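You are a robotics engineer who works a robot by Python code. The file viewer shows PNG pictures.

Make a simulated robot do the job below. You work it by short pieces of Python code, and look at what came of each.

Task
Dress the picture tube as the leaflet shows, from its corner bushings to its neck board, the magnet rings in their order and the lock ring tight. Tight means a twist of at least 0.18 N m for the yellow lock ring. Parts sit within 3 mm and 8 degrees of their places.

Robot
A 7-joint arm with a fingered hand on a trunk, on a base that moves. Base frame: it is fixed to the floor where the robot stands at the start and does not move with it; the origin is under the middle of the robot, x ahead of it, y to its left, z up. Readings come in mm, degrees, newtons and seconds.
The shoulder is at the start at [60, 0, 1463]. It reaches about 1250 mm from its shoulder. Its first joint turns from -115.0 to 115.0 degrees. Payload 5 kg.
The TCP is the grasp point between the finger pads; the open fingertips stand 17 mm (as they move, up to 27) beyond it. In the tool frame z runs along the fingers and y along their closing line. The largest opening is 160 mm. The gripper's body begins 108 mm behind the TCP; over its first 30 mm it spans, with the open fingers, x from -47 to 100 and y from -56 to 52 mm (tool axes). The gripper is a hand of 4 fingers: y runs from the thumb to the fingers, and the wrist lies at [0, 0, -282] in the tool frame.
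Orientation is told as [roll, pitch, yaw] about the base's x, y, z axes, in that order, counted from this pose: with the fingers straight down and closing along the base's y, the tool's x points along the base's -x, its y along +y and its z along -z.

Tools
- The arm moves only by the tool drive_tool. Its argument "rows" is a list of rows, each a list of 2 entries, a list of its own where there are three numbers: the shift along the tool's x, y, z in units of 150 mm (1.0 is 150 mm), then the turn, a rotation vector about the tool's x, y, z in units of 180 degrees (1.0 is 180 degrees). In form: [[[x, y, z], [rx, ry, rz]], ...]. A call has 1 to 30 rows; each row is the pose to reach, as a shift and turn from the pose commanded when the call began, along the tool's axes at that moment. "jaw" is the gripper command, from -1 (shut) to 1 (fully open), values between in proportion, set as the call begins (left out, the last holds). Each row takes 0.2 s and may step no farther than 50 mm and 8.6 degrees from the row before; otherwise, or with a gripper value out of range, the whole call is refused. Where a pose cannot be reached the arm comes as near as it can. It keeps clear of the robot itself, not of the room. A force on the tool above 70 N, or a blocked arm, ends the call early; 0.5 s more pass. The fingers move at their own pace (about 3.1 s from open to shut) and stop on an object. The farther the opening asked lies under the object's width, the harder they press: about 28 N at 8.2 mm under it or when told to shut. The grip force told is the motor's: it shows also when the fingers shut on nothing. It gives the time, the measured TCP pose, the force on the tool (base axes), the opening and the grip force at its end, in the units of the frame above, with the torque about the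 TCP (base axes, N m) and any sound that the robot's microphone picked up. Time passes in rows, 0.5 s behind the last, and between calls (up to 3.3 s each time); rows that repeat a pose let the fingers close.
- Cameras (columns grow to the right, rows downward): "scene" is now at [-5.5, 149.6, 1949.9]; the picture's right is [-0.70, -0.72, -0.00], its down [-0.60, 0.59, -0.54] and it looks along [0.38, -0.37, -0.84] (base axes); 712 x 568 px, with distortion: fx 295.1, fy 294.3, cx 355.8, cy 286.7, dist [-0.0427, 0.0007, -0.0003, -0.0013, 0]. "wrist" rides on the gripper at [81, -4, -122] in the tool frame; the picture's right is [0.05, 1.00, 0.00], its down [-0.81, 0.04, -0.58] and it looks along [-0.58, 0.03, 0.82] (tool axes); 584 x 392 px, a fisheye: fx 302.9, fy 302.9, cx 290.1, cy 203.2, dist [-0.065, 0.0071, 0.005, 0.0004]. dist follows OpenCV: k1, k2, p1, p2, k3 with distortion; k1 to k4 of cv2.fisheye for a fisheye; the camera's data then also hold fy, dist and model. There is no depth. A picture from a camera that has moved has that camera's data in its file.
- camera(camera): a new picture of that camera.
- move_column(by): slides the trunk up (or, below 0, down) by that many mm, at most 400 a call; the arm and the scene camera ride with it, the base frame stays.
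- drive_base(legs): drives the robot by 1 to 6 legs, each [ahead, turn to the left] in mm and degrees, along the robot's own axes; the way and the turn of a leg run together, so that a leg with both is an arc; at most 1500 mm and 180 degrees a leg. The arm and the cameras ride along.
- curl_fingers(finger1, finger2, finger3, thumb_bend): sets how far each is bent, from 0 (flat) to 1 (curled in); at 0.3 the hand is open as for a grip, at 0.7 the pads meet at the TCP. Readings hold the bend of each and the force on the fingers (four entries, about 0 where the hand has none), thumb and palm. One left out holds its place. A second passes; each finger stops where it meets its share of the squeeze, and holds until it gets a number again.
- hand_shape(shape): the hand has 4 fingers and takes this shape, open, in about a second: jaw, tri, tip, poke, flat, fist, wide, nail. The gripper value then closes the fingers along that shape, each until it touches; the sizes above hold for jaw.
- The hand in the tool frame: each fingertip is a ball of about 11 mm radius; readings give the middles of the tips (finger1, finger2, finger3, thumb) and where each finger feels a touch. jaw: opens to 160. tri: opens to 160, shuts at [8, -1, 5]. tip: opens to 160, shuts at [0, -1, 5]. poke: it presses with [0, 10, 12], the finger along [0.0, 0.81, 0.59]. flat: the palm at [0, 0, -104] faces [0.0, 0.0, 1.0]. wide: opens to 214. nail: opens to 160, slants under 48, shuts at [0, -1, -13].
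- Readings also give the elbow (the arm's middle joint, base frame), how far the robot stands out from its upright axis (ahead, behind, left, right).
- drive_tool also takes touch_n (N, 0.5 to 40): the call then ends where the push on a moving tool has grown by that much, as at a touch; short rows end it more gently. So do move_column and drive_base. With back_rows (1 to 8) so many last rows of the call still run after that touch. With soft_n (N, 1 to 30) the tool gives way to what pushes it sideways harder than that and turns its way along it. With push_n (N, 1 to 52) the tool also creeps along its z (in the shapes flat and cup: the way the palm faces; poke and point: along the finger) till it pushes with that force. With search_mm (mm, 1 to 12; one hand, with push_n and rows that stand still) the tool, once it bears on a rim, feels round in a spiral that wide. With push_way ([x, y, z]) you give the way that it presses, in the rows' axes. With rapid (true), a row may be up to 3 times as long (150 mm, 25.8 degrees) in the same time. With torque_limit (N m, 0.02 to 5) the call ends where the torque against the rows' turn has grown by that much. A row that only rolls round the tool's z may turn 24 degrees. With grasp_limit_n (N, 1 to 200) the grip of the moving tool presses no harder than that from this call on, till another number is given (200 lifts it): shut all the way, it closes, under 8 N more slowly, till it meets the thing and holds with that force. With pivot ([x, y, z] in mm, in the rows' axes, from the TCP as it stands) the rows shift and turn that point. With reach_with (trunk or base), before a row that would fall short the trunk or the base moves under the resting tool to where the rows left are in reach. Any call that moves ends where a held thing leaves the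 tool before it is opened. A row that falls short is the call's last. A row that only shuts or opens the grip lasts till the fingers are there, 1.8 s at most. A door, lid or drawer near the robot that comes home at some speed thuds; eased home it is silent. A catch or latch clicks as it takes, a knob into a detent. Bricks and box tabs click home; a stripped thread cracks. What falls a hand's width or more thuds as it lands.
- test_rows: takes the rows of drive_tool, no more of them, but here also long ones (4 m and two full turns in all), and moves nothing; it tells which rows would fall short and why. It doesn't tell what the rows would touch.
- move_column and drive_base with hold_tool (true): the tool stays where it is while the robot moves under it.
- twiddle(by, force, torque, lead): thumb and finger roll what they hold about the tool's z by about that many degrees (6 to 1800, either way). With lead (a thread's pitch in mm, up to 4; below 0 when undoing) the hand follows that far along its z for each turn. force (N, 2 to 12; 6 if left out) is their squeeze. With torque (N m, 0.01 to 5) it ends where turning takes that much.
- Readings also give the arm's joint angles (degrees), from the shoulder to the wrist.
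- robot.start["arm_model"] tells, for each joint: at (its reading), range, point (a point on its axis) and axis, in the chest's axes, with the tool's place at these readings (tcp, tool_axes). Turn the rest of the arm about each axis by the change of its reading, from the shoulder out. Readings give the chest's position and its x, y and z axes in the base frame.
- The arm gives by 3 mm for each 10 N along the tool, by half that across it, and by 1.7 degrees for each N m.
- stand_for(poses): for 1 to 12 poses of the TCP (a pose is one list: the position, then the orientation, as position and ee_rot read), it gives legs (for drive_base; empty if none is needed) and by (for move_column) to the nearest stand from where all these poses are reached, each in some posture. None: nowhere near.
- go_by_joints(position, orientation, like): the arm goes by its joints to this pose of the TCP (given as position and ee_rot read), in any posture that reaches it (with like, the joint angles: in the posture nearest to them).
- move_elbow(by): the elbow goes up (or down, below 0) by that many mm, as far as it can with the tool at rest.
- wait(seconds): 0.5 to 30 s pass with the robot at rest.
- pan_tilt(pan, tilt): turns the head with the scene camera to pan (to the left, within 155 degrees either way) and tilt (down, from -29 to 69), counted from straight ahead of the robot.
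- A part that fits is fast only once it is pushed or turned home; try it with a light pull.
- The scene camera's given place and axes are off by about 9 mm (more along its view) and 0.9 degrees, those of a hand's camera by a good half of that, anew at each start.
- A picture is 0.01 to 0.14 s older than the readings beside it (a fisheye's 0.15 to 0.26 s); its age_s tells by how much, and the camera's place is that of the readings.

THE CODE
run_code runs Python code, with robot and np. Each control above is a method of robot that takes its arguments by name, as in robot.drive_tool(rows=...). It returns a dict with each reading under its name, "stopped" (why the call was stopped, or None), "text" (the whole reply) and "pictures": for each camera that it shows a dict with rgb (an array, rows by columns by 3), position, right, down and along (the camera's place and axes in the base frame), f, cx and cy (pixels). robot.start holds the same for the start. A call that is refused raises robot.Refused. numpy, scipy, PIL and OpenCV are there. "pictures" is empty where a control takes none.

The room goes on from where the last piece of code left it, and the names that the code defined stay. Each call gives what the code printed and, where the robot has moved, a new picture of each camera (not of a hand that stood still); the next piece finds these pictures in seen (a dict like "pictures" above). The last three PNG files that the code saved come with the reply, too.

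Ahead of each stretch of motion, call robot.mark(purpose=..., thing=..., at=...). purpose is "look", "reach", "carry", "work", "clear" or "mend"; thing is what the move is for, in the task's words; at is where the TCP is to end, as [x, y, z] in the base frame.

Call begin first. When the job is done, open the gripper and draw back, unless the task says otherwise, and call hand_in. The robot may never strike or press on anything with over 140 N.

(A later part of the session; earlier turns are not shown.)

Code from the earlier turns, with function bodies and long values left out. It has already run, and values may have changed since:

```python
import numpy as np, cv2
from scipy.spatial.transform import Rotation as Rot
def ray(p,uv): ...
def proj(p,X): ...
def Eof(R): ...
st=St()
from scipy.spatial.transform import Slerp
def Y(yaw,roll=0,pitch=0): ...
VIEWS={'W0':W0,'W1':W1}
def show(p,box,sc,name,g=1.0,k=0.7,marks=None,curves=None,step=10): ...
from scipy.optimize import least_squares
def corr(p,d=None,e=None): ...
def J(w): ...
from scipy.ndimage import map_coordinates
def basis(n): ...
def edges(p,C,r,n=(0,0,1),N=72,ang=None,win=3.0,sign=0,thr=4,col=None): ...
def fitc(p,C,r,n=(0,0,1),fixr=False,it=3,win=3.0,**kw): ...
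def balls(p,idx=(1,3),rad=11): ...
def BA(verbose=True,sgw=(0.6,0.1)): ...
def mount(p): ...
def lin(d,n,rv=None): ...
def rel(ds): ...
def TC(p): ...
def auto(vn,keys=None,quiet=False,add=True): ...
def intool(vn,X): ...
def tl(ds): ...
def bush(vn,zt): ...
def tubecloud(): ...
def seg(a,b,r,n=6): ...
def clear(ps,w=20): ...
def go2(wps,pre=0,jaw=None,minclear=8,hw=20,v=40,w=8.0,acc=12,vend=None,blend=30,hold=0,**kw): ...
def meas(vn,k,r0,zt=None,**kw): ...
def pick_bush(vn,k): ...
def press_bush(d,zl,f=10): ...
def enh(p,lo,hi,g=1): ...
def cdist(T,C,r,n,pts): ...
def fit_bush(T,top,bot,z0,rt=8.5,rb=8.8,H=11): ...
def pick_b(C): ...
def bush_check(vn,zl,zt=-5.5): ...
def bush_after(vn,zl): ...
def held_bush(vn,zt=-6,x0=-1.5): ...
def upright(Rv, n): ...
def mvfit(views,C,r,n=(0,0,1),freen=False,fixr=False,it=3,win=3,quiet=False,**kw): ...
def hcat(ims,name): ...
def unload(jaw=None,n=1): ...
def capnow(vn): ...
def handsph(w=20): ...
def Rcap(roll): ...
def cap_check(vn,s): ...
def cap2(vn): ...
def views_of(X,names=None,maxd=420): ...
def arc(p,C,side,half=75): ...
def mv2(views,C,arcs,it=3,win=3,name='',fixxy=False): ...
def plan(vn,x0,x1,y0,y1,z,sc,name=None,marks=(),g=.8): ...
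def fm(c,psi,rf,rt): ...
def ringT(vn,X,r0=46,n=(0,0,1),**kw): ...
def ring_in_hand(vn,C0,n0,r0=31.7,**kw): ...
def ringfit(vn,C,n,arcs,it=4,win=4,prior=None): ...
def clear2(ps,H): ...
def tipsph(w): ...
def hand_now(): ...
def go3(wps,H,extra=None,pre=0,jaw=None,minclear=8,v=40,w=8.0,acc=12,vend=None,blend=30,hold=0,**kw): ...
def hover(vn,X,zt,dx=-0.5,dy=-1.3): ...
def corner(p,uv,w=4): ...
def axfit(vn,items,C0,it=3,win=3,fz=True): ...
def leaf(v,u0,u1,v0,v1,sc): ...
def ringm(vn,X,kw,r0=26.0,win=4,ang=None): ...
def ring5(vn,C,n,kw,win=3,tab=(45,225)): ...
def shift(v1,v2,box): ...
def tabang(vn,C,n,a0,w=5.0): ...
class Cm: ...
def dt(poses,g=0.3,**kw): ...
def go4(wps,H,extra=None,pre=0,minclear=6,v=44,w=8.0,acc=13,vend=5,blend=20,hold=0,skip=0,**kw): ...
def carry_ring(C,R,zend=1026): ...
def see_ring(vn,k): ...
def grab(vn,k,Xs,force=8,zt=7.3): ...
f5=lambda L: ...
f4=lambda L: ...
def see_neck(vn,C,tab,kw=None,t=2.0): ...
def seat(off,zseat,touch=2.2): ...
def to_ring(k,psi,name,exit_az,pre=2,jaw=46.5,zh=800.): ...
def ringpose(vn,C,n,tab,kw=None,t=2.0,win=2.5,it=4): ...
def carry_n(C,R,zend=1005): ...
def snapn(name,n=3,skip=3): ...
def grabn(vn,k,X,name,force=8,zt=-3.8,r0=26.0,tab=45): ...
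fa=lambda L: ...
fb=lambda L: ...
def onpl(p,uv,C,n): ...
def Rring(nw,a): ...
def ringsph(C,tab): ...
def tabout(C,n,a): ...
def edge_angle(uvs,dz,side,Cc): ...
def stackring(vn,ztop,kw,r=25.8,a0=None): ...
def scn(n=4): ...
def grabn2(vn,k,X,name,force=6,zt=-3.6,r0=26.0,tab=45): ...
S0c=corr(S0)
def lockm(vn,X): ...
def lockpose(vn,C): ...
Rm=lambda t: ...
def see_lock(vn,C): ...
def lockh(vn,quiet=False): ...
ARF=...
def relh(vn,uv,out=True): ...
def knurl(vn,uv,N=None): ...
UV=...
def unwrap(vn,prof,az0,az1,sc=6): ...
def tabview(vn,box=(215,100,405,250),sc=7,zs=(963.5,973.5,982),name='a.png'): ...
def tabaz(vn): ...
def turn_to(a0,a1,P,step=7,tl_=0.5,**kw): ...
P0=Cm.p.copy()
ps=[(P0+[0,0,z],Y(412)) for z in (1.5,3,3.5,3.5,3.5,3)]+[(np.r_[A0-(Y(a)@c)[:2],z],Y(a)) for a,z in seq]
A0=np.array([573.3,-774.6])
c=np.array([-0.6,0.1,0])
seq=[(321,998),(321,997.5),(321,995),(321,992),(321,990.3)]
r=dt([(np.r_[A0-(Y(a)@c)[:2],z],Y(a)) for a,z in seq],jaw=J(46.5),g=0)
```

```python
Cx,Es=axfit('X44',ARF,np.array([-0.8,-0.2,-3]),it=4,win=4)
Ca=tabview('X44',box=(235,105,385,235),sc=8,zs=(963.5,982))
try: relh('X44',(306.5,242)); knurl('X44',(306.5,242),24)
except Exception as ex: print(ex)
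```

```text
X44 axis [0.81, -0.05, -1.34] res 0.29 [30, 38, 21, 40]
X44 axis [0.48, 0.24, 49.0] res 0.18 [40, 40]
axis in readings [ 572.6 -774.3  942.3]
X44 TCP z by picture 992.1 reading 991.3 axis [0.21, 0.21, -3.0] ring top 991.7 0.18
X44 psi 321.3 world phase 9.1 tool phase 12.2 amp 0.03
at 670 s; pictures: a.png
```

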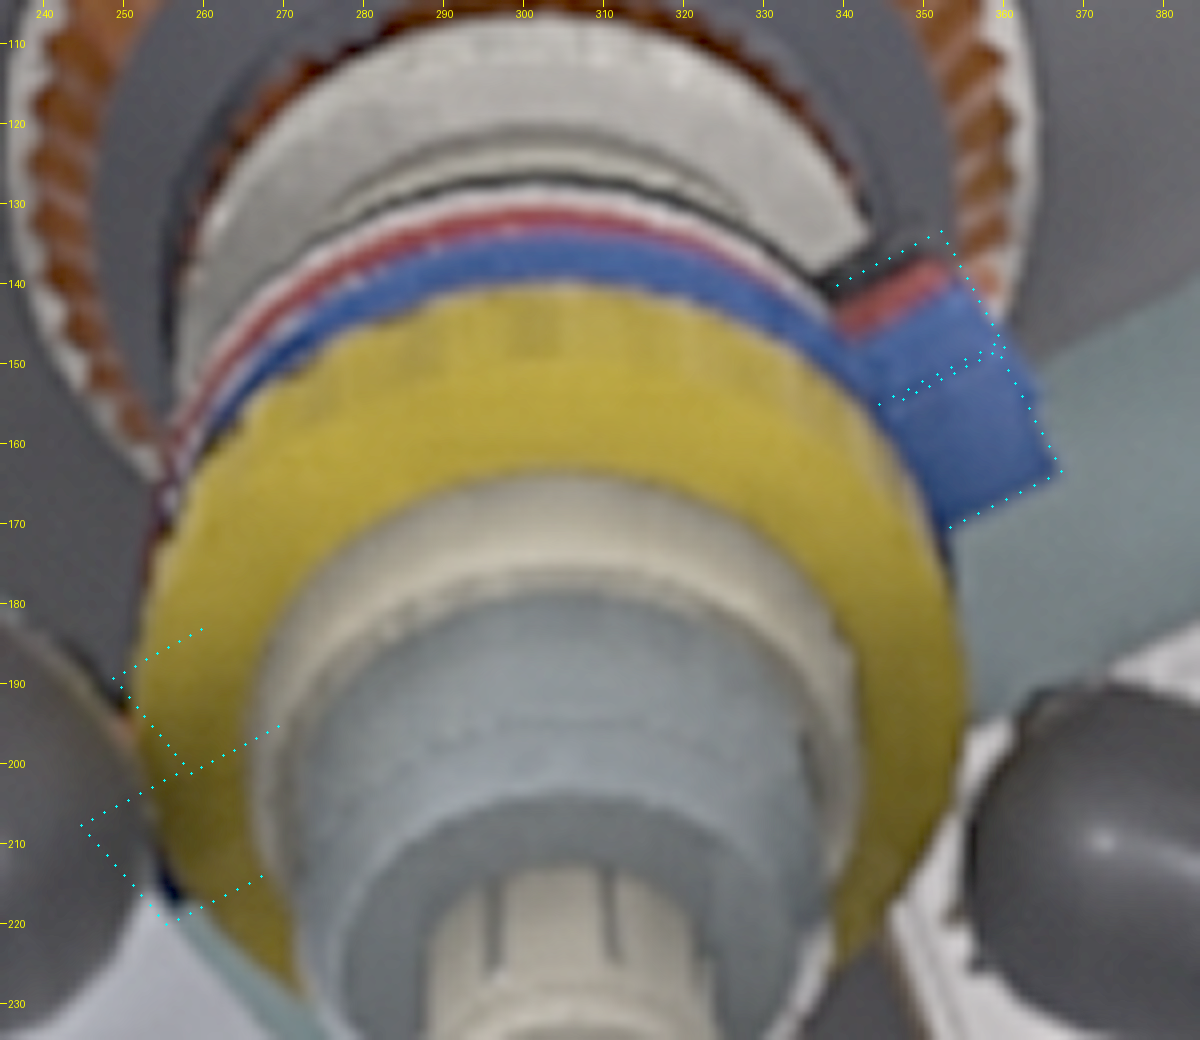

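```python
robot.mark(purpose='work',thing='yellow lock ring',at=[573.3,-774.6,989])
b=Cm.p+Cm.R@[0.8,0,1.8]
dt([(b,Cm.R)],g=0)
r=dt([(b,Cm.R)]*8,jaw=-1,grasp_limit_n=28,g=0); print(r['fingertips'],r.get('touch'))
p=snapn('X45',skip=1); UV['X45']=(306,247)
assert r['finger forces'][1]>4 and 35<r['grip_width']<44
c=np.array([-0.6,0.2,-3]); P=Cm.p+Cm.R@c; P[:2]=0.5*(P[:2]+(st.p+st.R@c)[:2])
angs=np.cumsum([3,6]+[8.3]*16+[6])
ps=[(P+[0,0,-0.3-a*2.2/360]-Y(321-a)@c,Y(321-a)) for a in angs]
r=dt(ps,torque_limit=0.33,g=0); print(r['fingertips'],r.get('touch'))
p=snapn('X46',skip=1); Ca=tabview('X46',box=(225,105,385,235),sc=7,zs=(963.5,982))
for v in ('X45','X46'):
    try: knurl(v,(306,248),24)
    except Exception as ex: print(v,'no fit')
```

```text
t 670.8 p [572.6, -773.1, 989.5] e [0.2, -0.1, -38.7] F [0.3, -0.6, 0.3] T [0.03, -0.02, -0.01] w 47.9 g 0.0 stop None
   ff [0.0, 0.0, 0.0, 0.0, 0.1, 0.0] 
t 672.9 p [572.8, -773.2, 989.8] e [0.3, -0.1, -38.6] F [-0.3, 0.3, 1.8] T [0.09, -0.02, 0.04] w 39.8 g 5.1 stop None
   ff [0.0, 6.2, 0.1, 0.0, 5.4, 0.0] 
[[29.7, 116.7, -9.0], [0.0, 30.0, -12.0], [-30.7, 117.2, -8.6], [0.0, -32.9, -12.0]] [None, [-0.7, 24.5, -2.8], None, [2.1, -25.6, -1.7]]
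t 677.1 p [574.6, -775.5, 989.1] e [-0.1, 0.4, 173.4] F [0.5, -2.8, 3.6] T [-0.06, 0.04, 0.18] w 38.5 g 27.6 stop None
   ff [0.0, 26.7, 0.1, 0.1, 22.6, 0.1] 
[[29.4, 96.3, 3.3], [-1.0, 31.1, -12.4], [-29.9, 96.6, 4.5], [0.0, -32.9, -12.0]] [None, [-2.0, 25.0, -2.7], None, [2.2, -24.4, -2.7]]
X46 axis [-1.78, 0.57, 46.8] res 0.23 [40, 40]
axis in readings [ 573.1 -775.8  942.3]
X45 psi 321.4 world phase 9.7 tool phase 11.7 amp 0.04
X46 psi 173.4 world phase 10.6 tool phase 12.8 amp 0.17
at 677 s; pictures: scene, wrist, a.png
```

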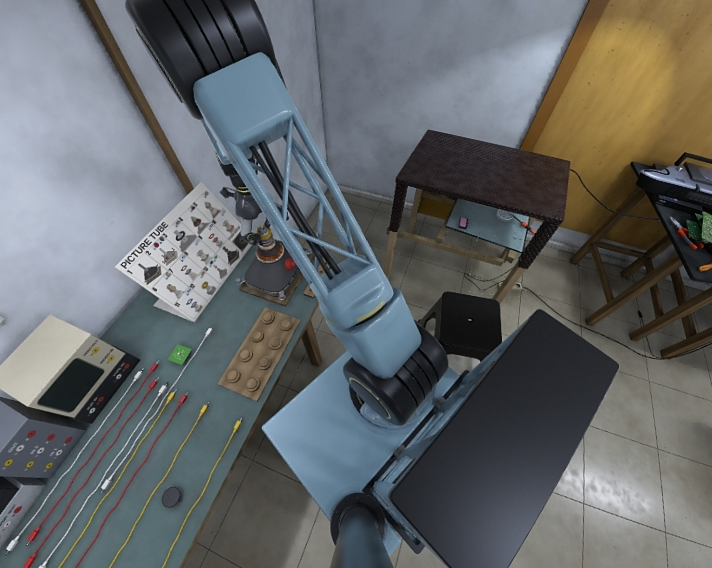

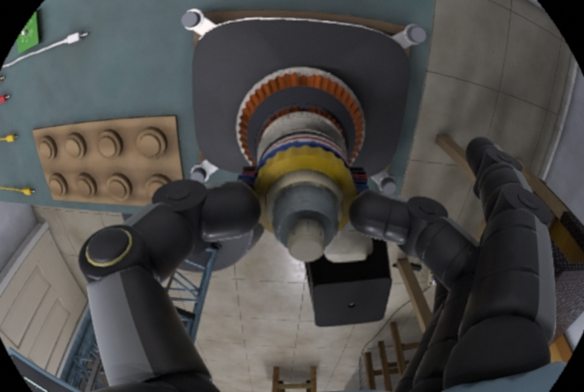

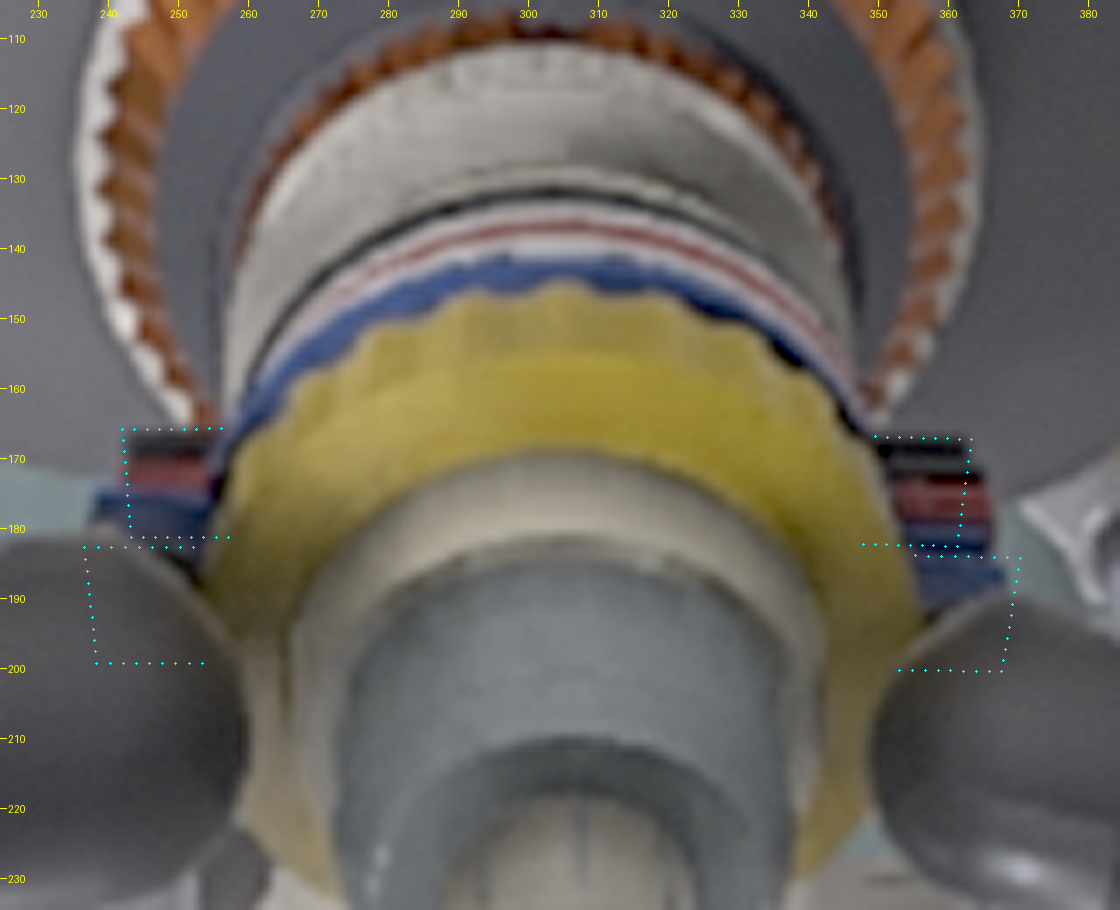

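```python
P=P+[0,-0.3,0]
angs=147.8+np.cumsum([4,6,6,6,6,5,3])
ps=[(P+[0,0,-0.3-a*2.2/360]-Y(321-a)@c,Y(321-a)) for a in angs]
r=dt(ps,torque_limit=0.3,g=0); print(r['fingertips'],r.get('touch'))
p=snapn('X47',skip=1); Ca=tabview('X47',box=(235,105,385,235),sc=8,zs=(963.5,982)); knurl('X47',(306,248),24)
```

```text
t 678.8 p [573.7, -773.3, 989.3] e [-0.3, 0.3, 137.7] F [-0.6, -1.2, 5.6] T [-0.03, 0.04, 0.39] w 37.9 g 27.9 stop None
   ff [0.0, 26.3, 0.1, 0.0, 23.7, 0.0] 
[[30.0, 94.7, 3.7], [-1.0, 31.1, -12.4], [-30.1, 94.4, 4.1], [0.0, -32.9, -12.0]] [None, [-2.8, 25.0, -2.2], None, [3.9, -24.7, -1.1]]
X47 axis [-1.76, 0.45, 47.0] res 0.15 [40, 39]
axis in readings [ 572.4 -772.4  942.3]
X47 psi 137.7 world phase 5.5 tool phase 12.3 amp 0.17
at 679 s; pictures: scene, wrist, a.png
```

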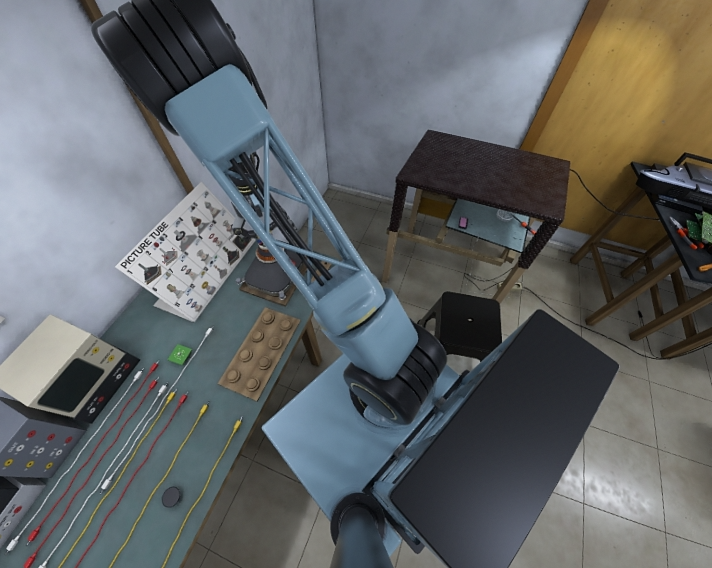

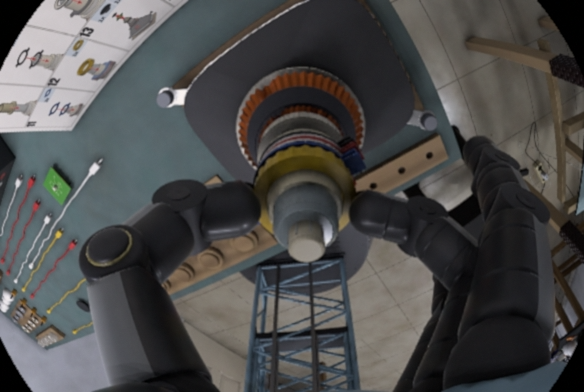

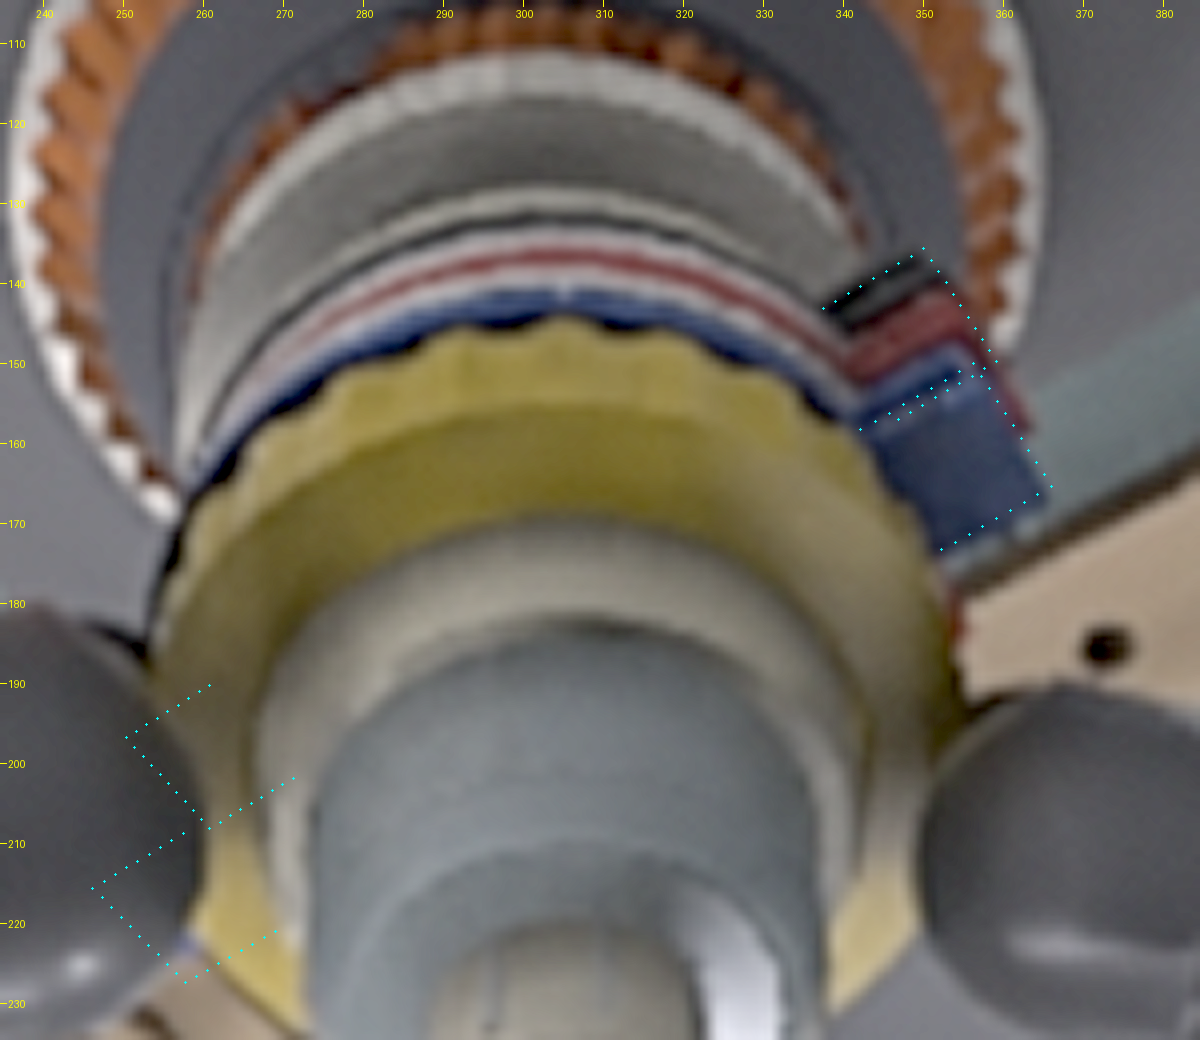

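```python
S=scn(); Sc=corr(S); BC=np.array([746.5,-367.3,772.5])
mk=[]
for psi in (268,):
    R=Y(psi)
    for t in ([30,124,0],[-30,124,0],[30,100,0],[-30,100,0],[0,-65,0],[0,60,0]):
        q=BC+R@np.array(t); mk.append((q[0],q[1],11.5))
plan(Sc,600,960,-560,-200,762,3,'a.png',marks=mk)
plan(S0c,600,960,-560,-200,762,3,'b.png',marks=mk)
```

```text
at 679 s; pictures: a.png, b.png
```

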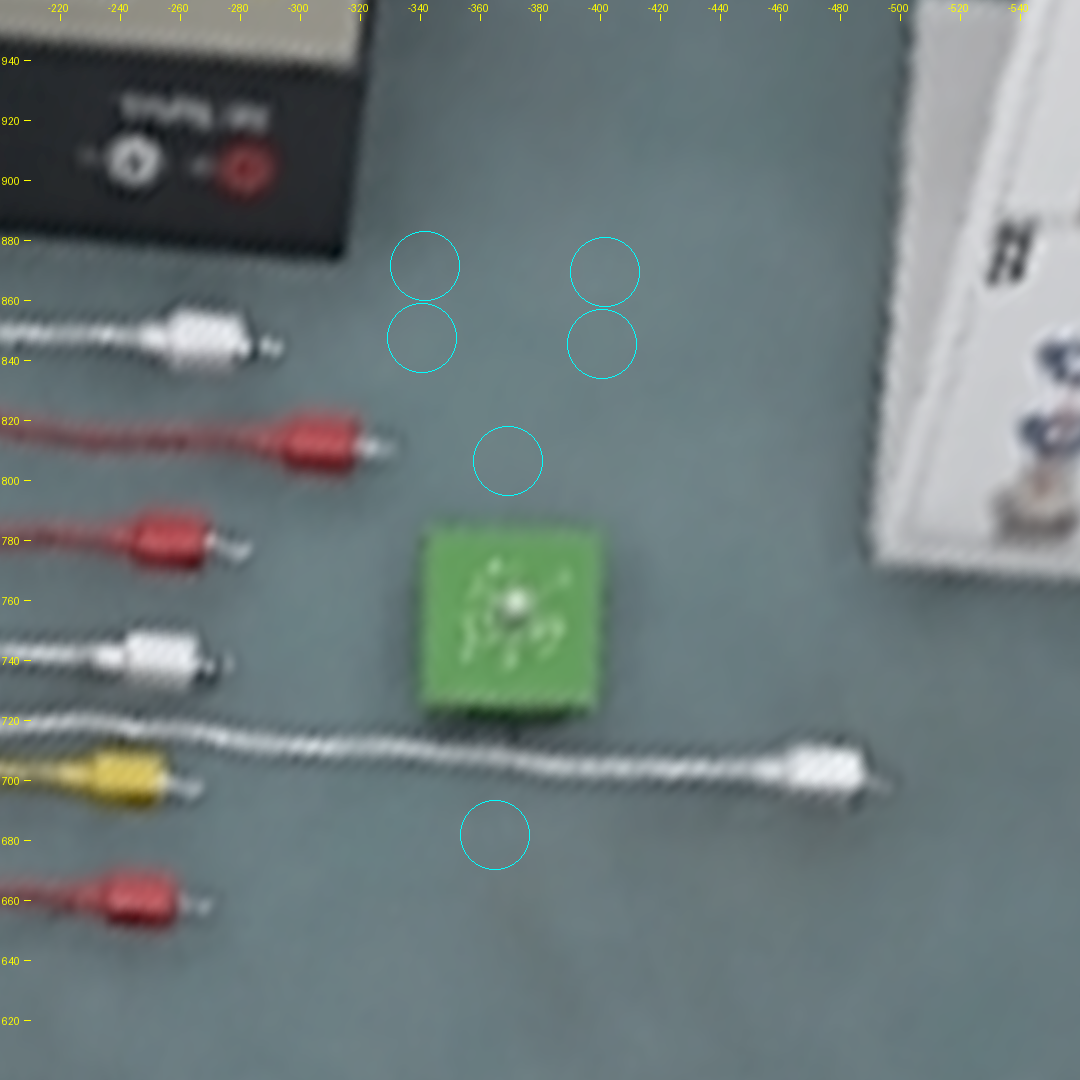

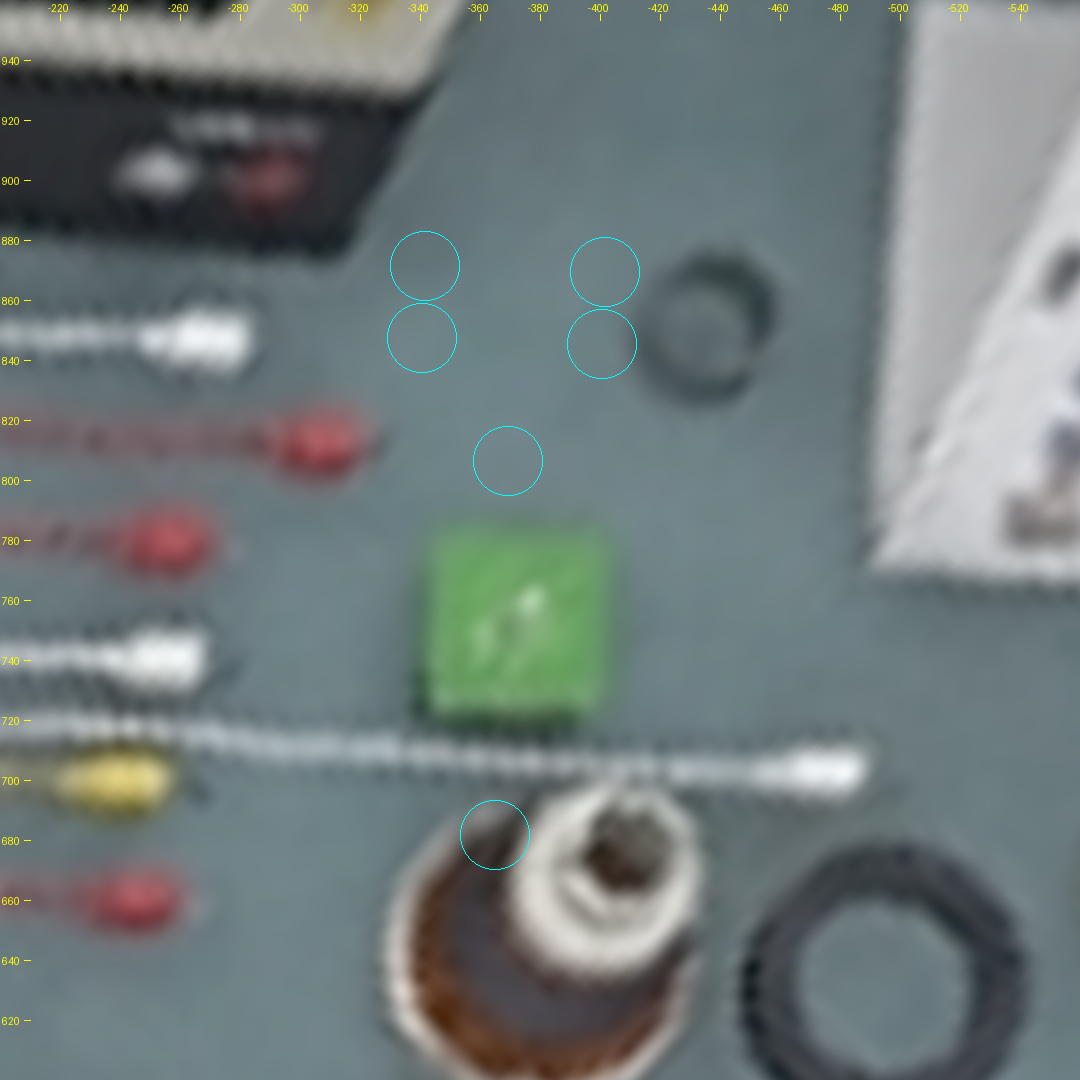

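```python
robot.mark(purpose='clear',thing='yellow lock ring',at=[574,-773,1035])
Cm.p=st.p+[0.1,0.2,-1.7]; Cm.R=Y(137.2); P0=Cm.p.copy()
r=dt([(P0+[0,0,z],Y(137.7)) for z in (1.5,2.5,3.5,7)],jaw=J(52.5),g=0)
p=snapn('X48',skip=1); Ca=tabview('X48',box=(235,105,385,235),sc=6,zs=(963.5,982),name='b.png'); knurl('X48',(306,240),24)
assert r['finger forces'][1]<1 and r['grip_width']>48
robot.mark(purpose='reach',thing='green neck board',at=[746.5,-367.3,769.5])
R=Y(267.5); sl=Slerp([0,1],Rot.from_matrix([Cm.R,R])); Rm=lambda t:sl(t).as_matrix(); p0=Cm.p; tgt=np.r_[BC[:2],806]
wps=[(np.r_[p0[:2],1040],Rm(.04)),(np.array([600,-690,1040.]),Rm(.22)),(np.array([728,-405,880.]),Rm(.93)),(tgt+[-2,-2,30],R),(tgt,R)]
r=go4(wps,handsph(53),v=44,acc=11,vend=6,blend=16,minclear=3); print(r['joint angles'],r['fingertips'])
p=snapn('Y0'); show(p,(230,90,380,230),7,'a.png',g=.8)
```

```text
t 680.0 p [573.3, -775.1, 994.9] e [-0.3, 0.2, 137.7] F [-0.1, 0.6, -0.2] T [-0.01, 0.01, 0.0] w 50.9 g 0.0 stop None
   ff [0.0, 0.0, 0.0, 0.1, 0.1, 0.1] 
X48 axis [-1.82, 1.11, 52.6] res 0.22 [40, 38]
axis in readings [ 571.5 -774.6  942.3]
X48 psi 137.7 world phase 5.7 tool phase 12.0 amp 0.18
rows 21 clear (np.float64(-4.8), 6, [-30.0, 95.0, 5.0, 12.0]) None
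Traceback (most recent call last):
  File "code311", line 10, in <module>
    r=go4(wps,handsph(53),v=44,acc=11,vend=6,blend=16,minclear=3); print(r['joint angles'],r['fingertips'])
  File "code178", line 15, in go4
    assert c[0]>=minclear and (c2 is None or c2[0]>=minclear)
           ^^^^^^^^^^^^^^^^^^^^^^^^^^^^^^^^^^^^^^^^^^^^^^^^^^
AssertionError
at 680 s; pictures: scene, wrist, b.png
```

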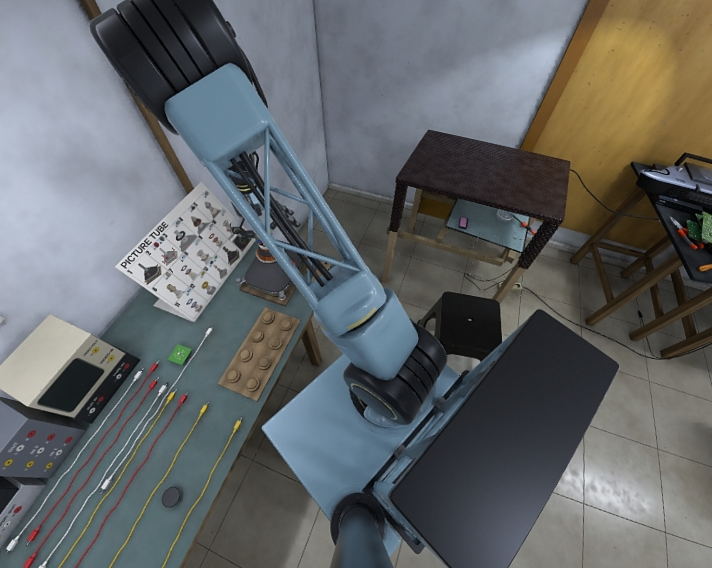

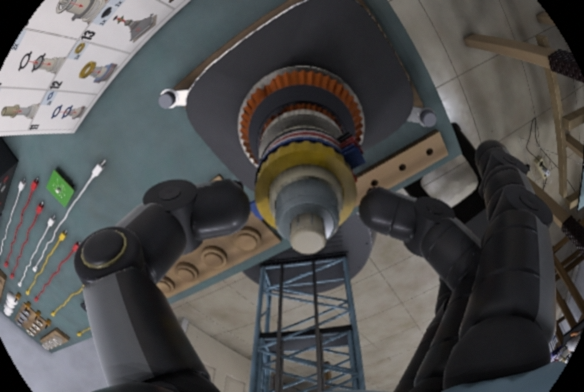

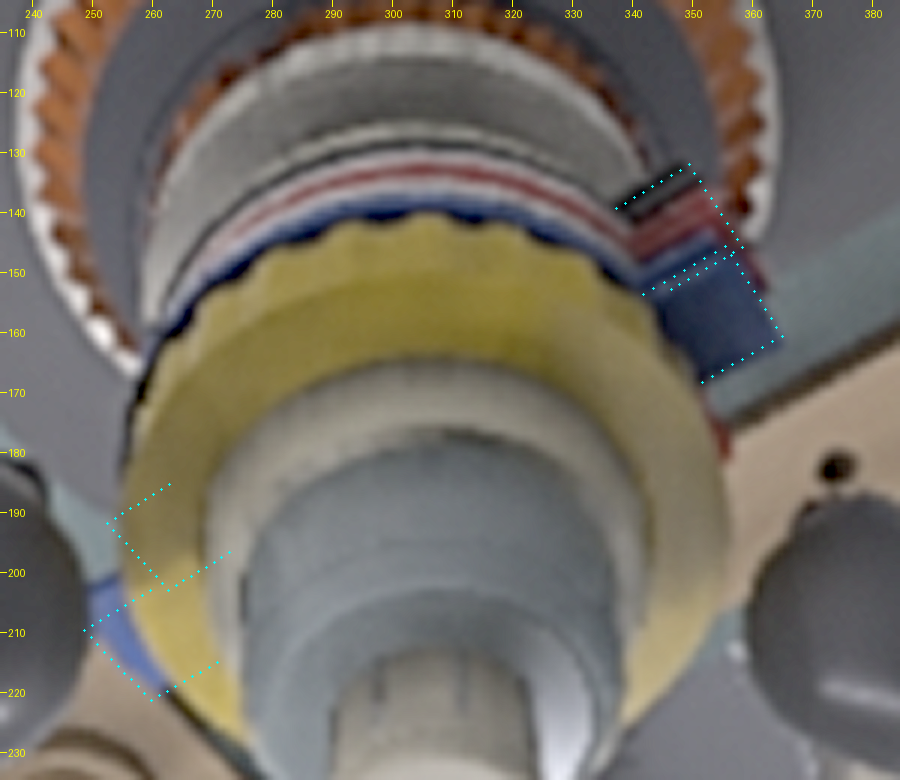

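```python
wps=[(np.r_[p0[:2],1054],Rm(.04)),(np.array([612,-640,1056.]),Rm(.36)),(np.array([730,-400,880.]),Rm(.95)),(tgt+[-2,-2,30],R),(tgt,R)]
r=go4(wps,handsph(53),v=44,acc=11,vend=6,blend=16,minclear=3); print(r['joint angles'],r['fingertips'])
p=snapn('Y0'); show(p,(230,90,380,230),7,'a.png',g=.8)
```

```text
rows 22 clear (np.float64(7.2), 38, [-30.0, 123.0, -13.0, 12.0]) None
t 684.8 p [746.5, -368.0, 808.9] e [0.0, 0.2, -92.4] F [0.0, 0.1, -0.1] T [-0.02, 0.02, 0.01] w 52.4 g 0.1 stop None
   ff [0.0, 0.0, 0.0, 0.0, 0.1, 0.0] 
[-26.1, 53.4, 5.7, 99.0, -9.5, 28.0, 10.3] [[29.8, 124.7, -15.2], [-0.5, 37.4, -7.7], [-29.8, 125.2, -14.6], [0.2, -39.0, -11.6]]
at 685 s; pictures: scene, wrist, a.png
```

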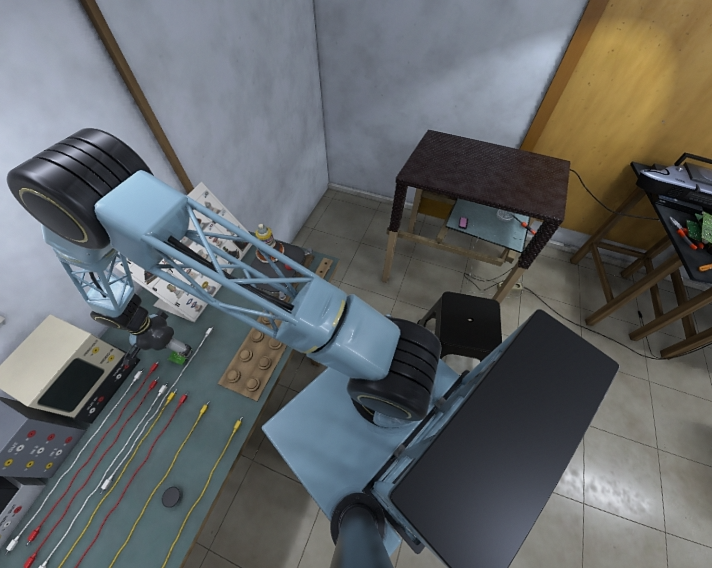

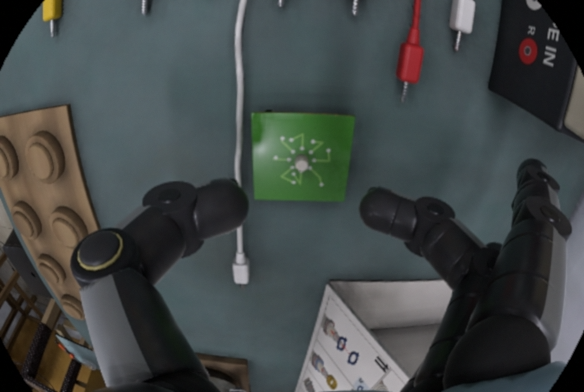

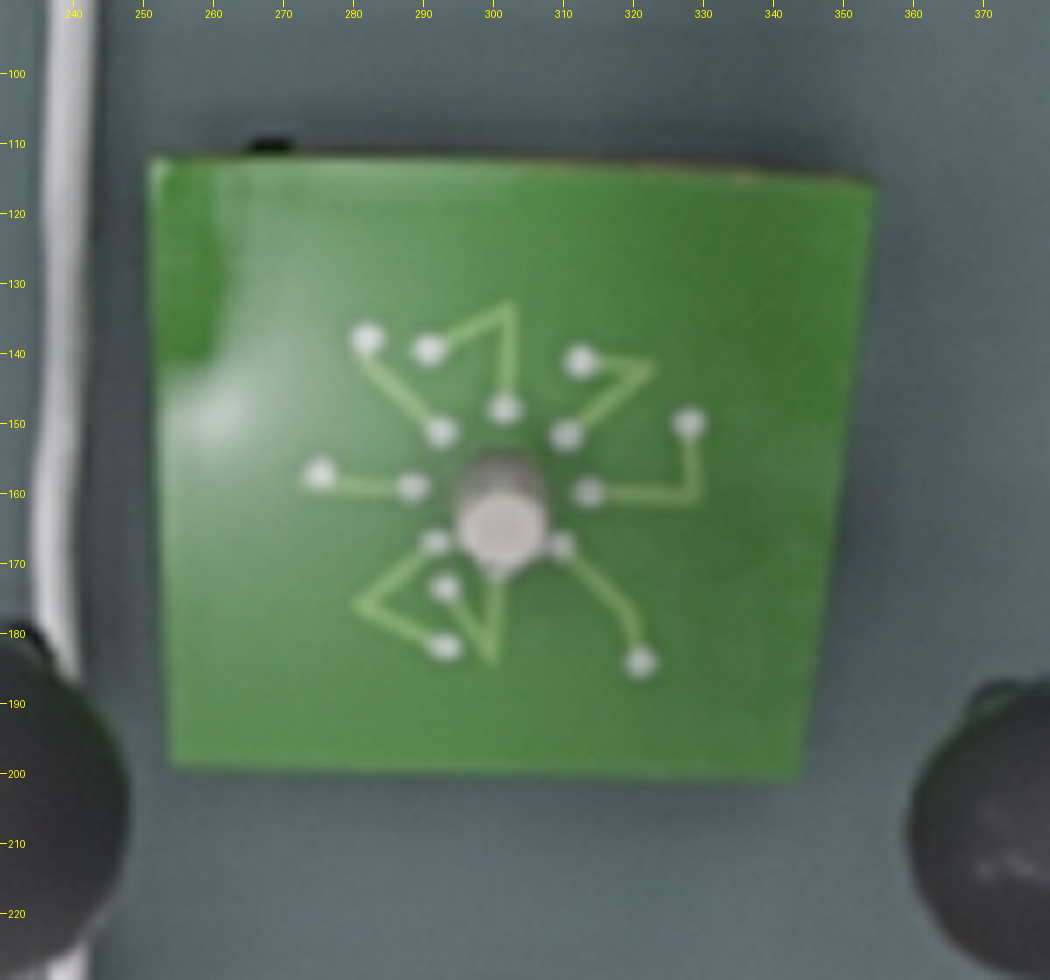

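```python
def sqpts(x,s,N=40,t0=-.9,t1=.9):
    Rq=Rot.from_rotvec([x[4],x[5],0]).as_matrix()@Rot.from_rotvec([0,0,x[3]]).as_matrix(); t=np.linspace(t0,t1,N)*s/2; out=[]
    for k in range(4):
        a=k*np.pi/2; e=np.array([np.cos(a),np.sin(a),0]); g=np.array([-np.sin(a),np.cos(a),0])
        out.append((x[:3]+(e*s/2+t[:,None]*g)@Rq.T,Rq@e,Rq@g))
    return out
def sqfit(vn,x0,s,free=(0,1,3),win=4,it=4,mask=None):
    p=VIEWS[vn]; T=TC(p); im=cv2.GaussianBlur(p['rgb'].astype(float),(0,0),.6); x=np.r_[x0,s].astype(float)
    for k in range(it):
        Es=[]
        for j,(Pp,e,g) in enumerate(sqpts(x,x[6])):
            q=proj(T,Pp); d=proj(T,Pp+e*.5)-q; tg=np.gradient(q,axis=0); nn=np.c_[tg[:,1],-tg[:,0]]; nn/=np.linalg.norm(nn,axis=1)[:,None]; nn*=np.sign((nn*d).sum(1))[:,None]
            w=win if k==0 else 2; ss=np.arange(-w-.5,w+.51,.125); E=[]
            for i,(qi,ni) in enumerate(zip(q,nn)):
                if mask is not None and mask(j,Pp[i]): continue
                Q=qi+ss[:,None]*ni; pr=np.stack([map_coordinates(im[...,c_],[Q[:,1],Q[:,0]],order=1) for c_ in range(3)],1)
                gr=(pr[8:]-pr[:-8])@np.array([.3,-1,.7]); m=gr.argmax()
                if gr[m]<3 or m in(0,len(gr)-1): continue
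                lo=m;hi=m
                while lo>0 and gr[lo-1]>.6*gr[m]: lo-=1
                while hi<len(gr)-1 and gr[hi+1]>.6*gr[m]: hi+=1
                wv=gr[lo:hi+1]-.6*gr[m]; E.append(qi+ni*(ss[4:-4][lo:hi+1]@wv/wv.sum()))
            Es.append(np.array(E).reshape(-1,2))
        def f(y):
            z=x.copy(); z[list(free)]=y; r=[]
            for (Pp,e,g),E in zip(sqpts(z,z[6],2),Es):
                if len(E)==0: continue
                m=np.cross(Pp[0]-T['position'],g); m/=np.linalg.norm(m); r.append(ray(T,E).reshape(-1,3)@m*303)
            return np.concatenate(r)
        so=least_squares(f,x[list(free)],loss='cauchy',f_scale=.4); x[list(free)]=so.x
    az=(Eof(p['tR'])[2]-180-np.degrees(x[3]))%180
    print(vn,'centre',x[:3].round(2).tolist(),'ang',np.degrees(x[3]).round(2),'az',az.round(1),'tilt',np.degrees(x[4:6]).round(1).tolist(),'side',x[6].round(2),'res',np.median(abs(so.fun)).round(2),[len(E) for E in Es]); return x,Es
def lev(vn):
    nt=VIEWS[vn]['tR'].T@[0,0,-1.]; return [-nt[1],nt[0]]
x0=[0,0,st.p[2]-772.5,0,*lev('Y0')]
xb,Es=sqfit('Y0',x0,57.5,free=(0,1,3,6),win=5)
xb2,Es=sqfit('Y0',xb[:6],xb[6],free=(0,1,3,4,5,6))
T=TC(VIEWS['Y0']); print(st.p+st.R@xb[:3])
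for h in (6,8,10,12,14):
    a=fitc(T,xb[:3]-[0,0,h],3.6,n=(0,0,1),win=4,sign=-1,thr=4); print(h,a[0].round(2),round(a[1],2),round(a[2],2))
show(VIEWS['Y0'],(240,100,365,210),8,'a.png',g=.8,curves=Es+[a[3]])
```

```text
Y0 centre [2.08, -0.63, 36.4] ang -0.85 az 88.5 tilt [-0.0, -0.2] side 57.56 res 0.1 [40, 40, 40, 40]
Y0 centre [2.08, -0.58, 36.4] ang -0.72 az 88.3 tilt [0.6, -0.3] side 57.56 res 0.07 [40, 40, 40, 40]
[ 746.  -365.8  772.5]
6 [ 1.3 -0.5 30.4] 3.51 0.08
8 [ 2.4 -0.6 28.4] 3.46 0.08
10 [ 3.4 -0.7 26.4] 3.41 0.08
12 [ 4.5 -0.8 24.4] 3.37 0.08
14 [ 5.4 -0.8 22.4] 3.3 0.06
at 685 s; pictures: a.png
```

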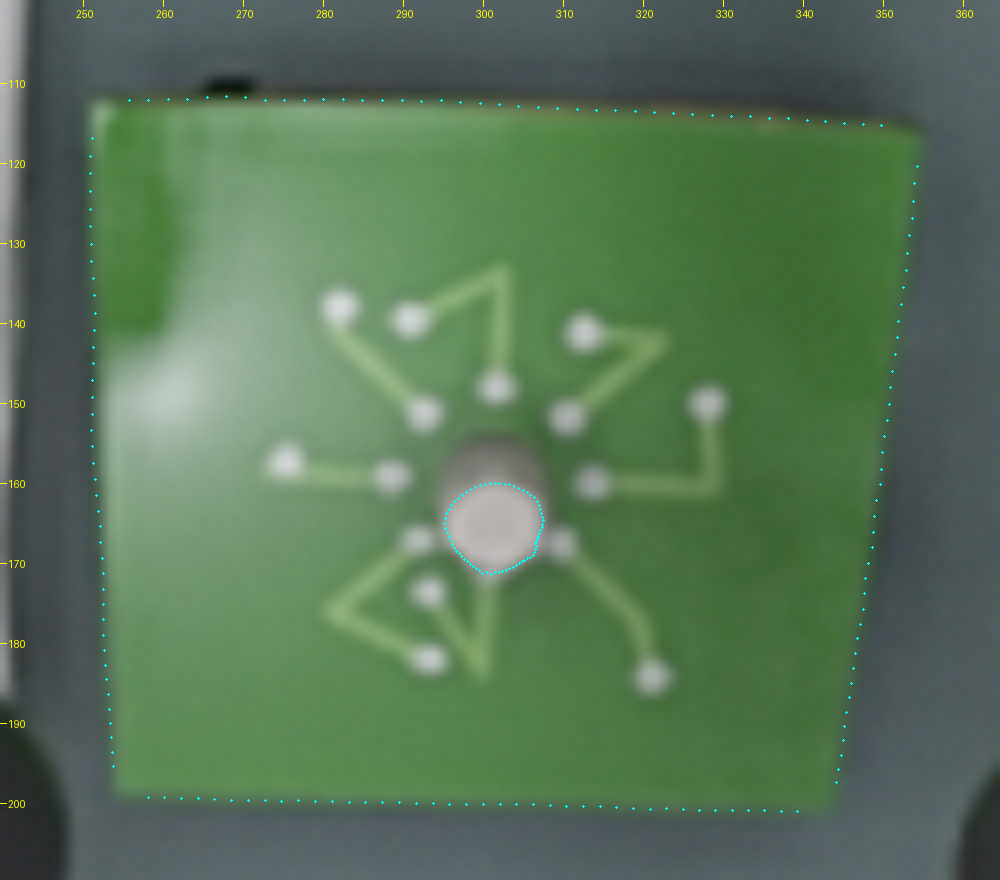

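```python
Rn=Y(268.4); PB=st.p+st.R@xb[:3]; print(Cm.p)
tg=PB-Rn@np.array([-0.2,-0.4,7.0])+(Cm.p-st.p)*[.5,.5,.5]
sl=Slerp([0,1],Rot.from_matrix([Cm.R,Rn]))
ps=[(Cm.p+(tg-Cm.p)*[a,a,f],sl(a).as_matrix()) for a,f in ((.6,.3),(1,.62),(1,.88),(1,1))]
r=dt(ps,jaw=J(49.3),g=0); print(r['fingertips'])
p=snapn('Y1',skip=1)
mk_=lambda j,Pq: j in(1,3) and -22<Pq[0]<10
x1,Es=sqfit('Y1',[0,0,st.p[2]-772.5,0,*lev('Y1')],57.56,free=(0,1,2,3),win=6,mask=mk_)
show(p,(225,110,385,260),6,'a.png',g=.7,curves=Es)
```

```text
[ 746.5 -367.5  806.9]
t 686.1 p [747.1, -366.4, 780.1] e [0.1, 0.1, -91.9] F [-0.5, 1.2, 0.1] T [-0.04, -0.02, 0.0] w 49.1 g 0.0 stop None
   ff [0.0, 0.0, 0.0, 0.0, 0.0, 0.0] 
[[30.1, 124.1, -14.6], [-0.1, 34.8, -10.0], [-29.9, 121.7, -12.4], [-0.1, -37.2, -13.6]]
Y1 centre [-0.23, -0.0, 6.43] ang -0.29 az 88.4 tilt [0.1, -0.1] side 57.56 res 0.07 [40, 16, 40, 16]
at 686 s; pictures: scene, wrist, a.png
```

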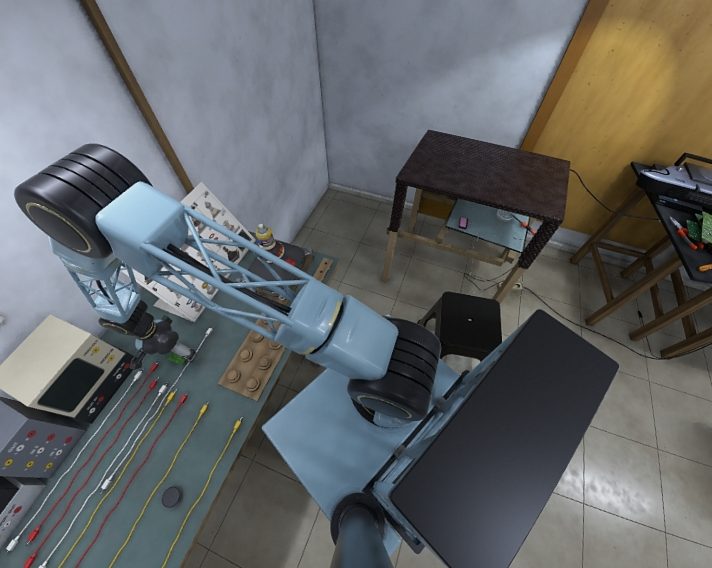

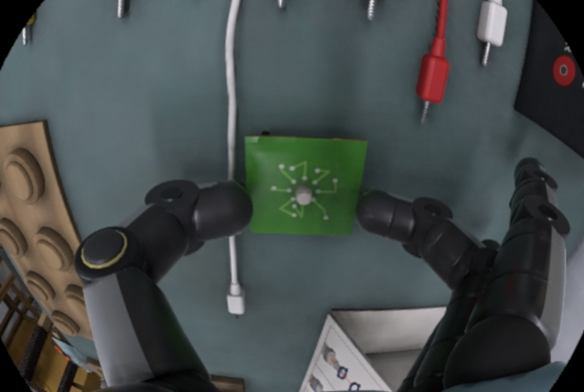

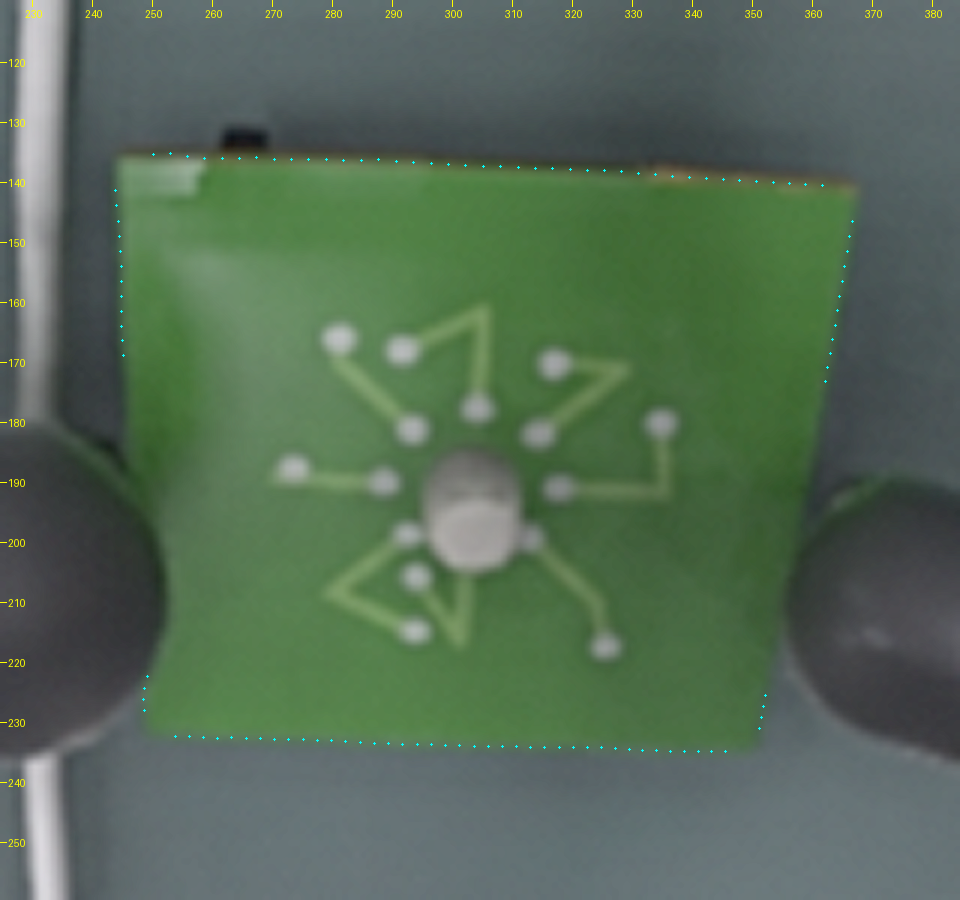

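```python
d=Cm.R@[0,-0.2,0]
r=dt([(Cm.p+d+[0,0,-z],Cm.R) for z in (1,2.5,4.5,6.5,8,9.3,10.5,11.5)],jaw=J(52.3),touch_n=2.0,g=0); print(r['fingertips'],r.get('touch'))
p=snapn('Y2',skip=1)
x2,Es=sqfit('Y2',[0,0,st.p[2]-773,0,*lev('Y2')],57.56,free=(0,1,2,3),win=6,mask=mk_)
x2b,Es=sqfit('Y2',x2[:6],57.56,free=(0,1,2,3,4,5),win=3,mask=mk_)
show(p,(225,120,385,265),6,'a.png',g=.7,curves=Es)
```

```text
t 688.5 p [746.1, -365.2, 769.9] e [0.1, 0.1, -91.9] F [-0.3, 0.7, 0.7] T [0.01, -0.02, -0.01] w 52.4 g 0.0 stop stopped in row 8: the force on the tool changed by as much as was asked; the commanded pose now lies on the row's line, as far along as the tool got
   ff [0.0, 1.0, 0.0, 0.0, 0.7, 0.0] 
[[30.6, 125.2, -15.0], [-0.1, 37.1, -8.7], [-30.5, 119.2, -10.0], [-0.2, -39.8, -10.6]] [None, [-0.2, 28.5, -4.8], None, [-0.4, -28.8, -3.5]]
Y2 centre [-1.59, 0.09, -3.46] ang -0.18 az 88.3 tilt [0.1, -0.1] side 57.56 res 0.1 [40, 16, 40, 16]
Y2 centre [-1.57, 0.09, -3.48] ang -0.17 az 88.3 tilt [0.2, -0.1] side 57.56 res 0.1 [40, 16, 40, 16]
at 688 s; pictures: scene, wrist, a.png
```

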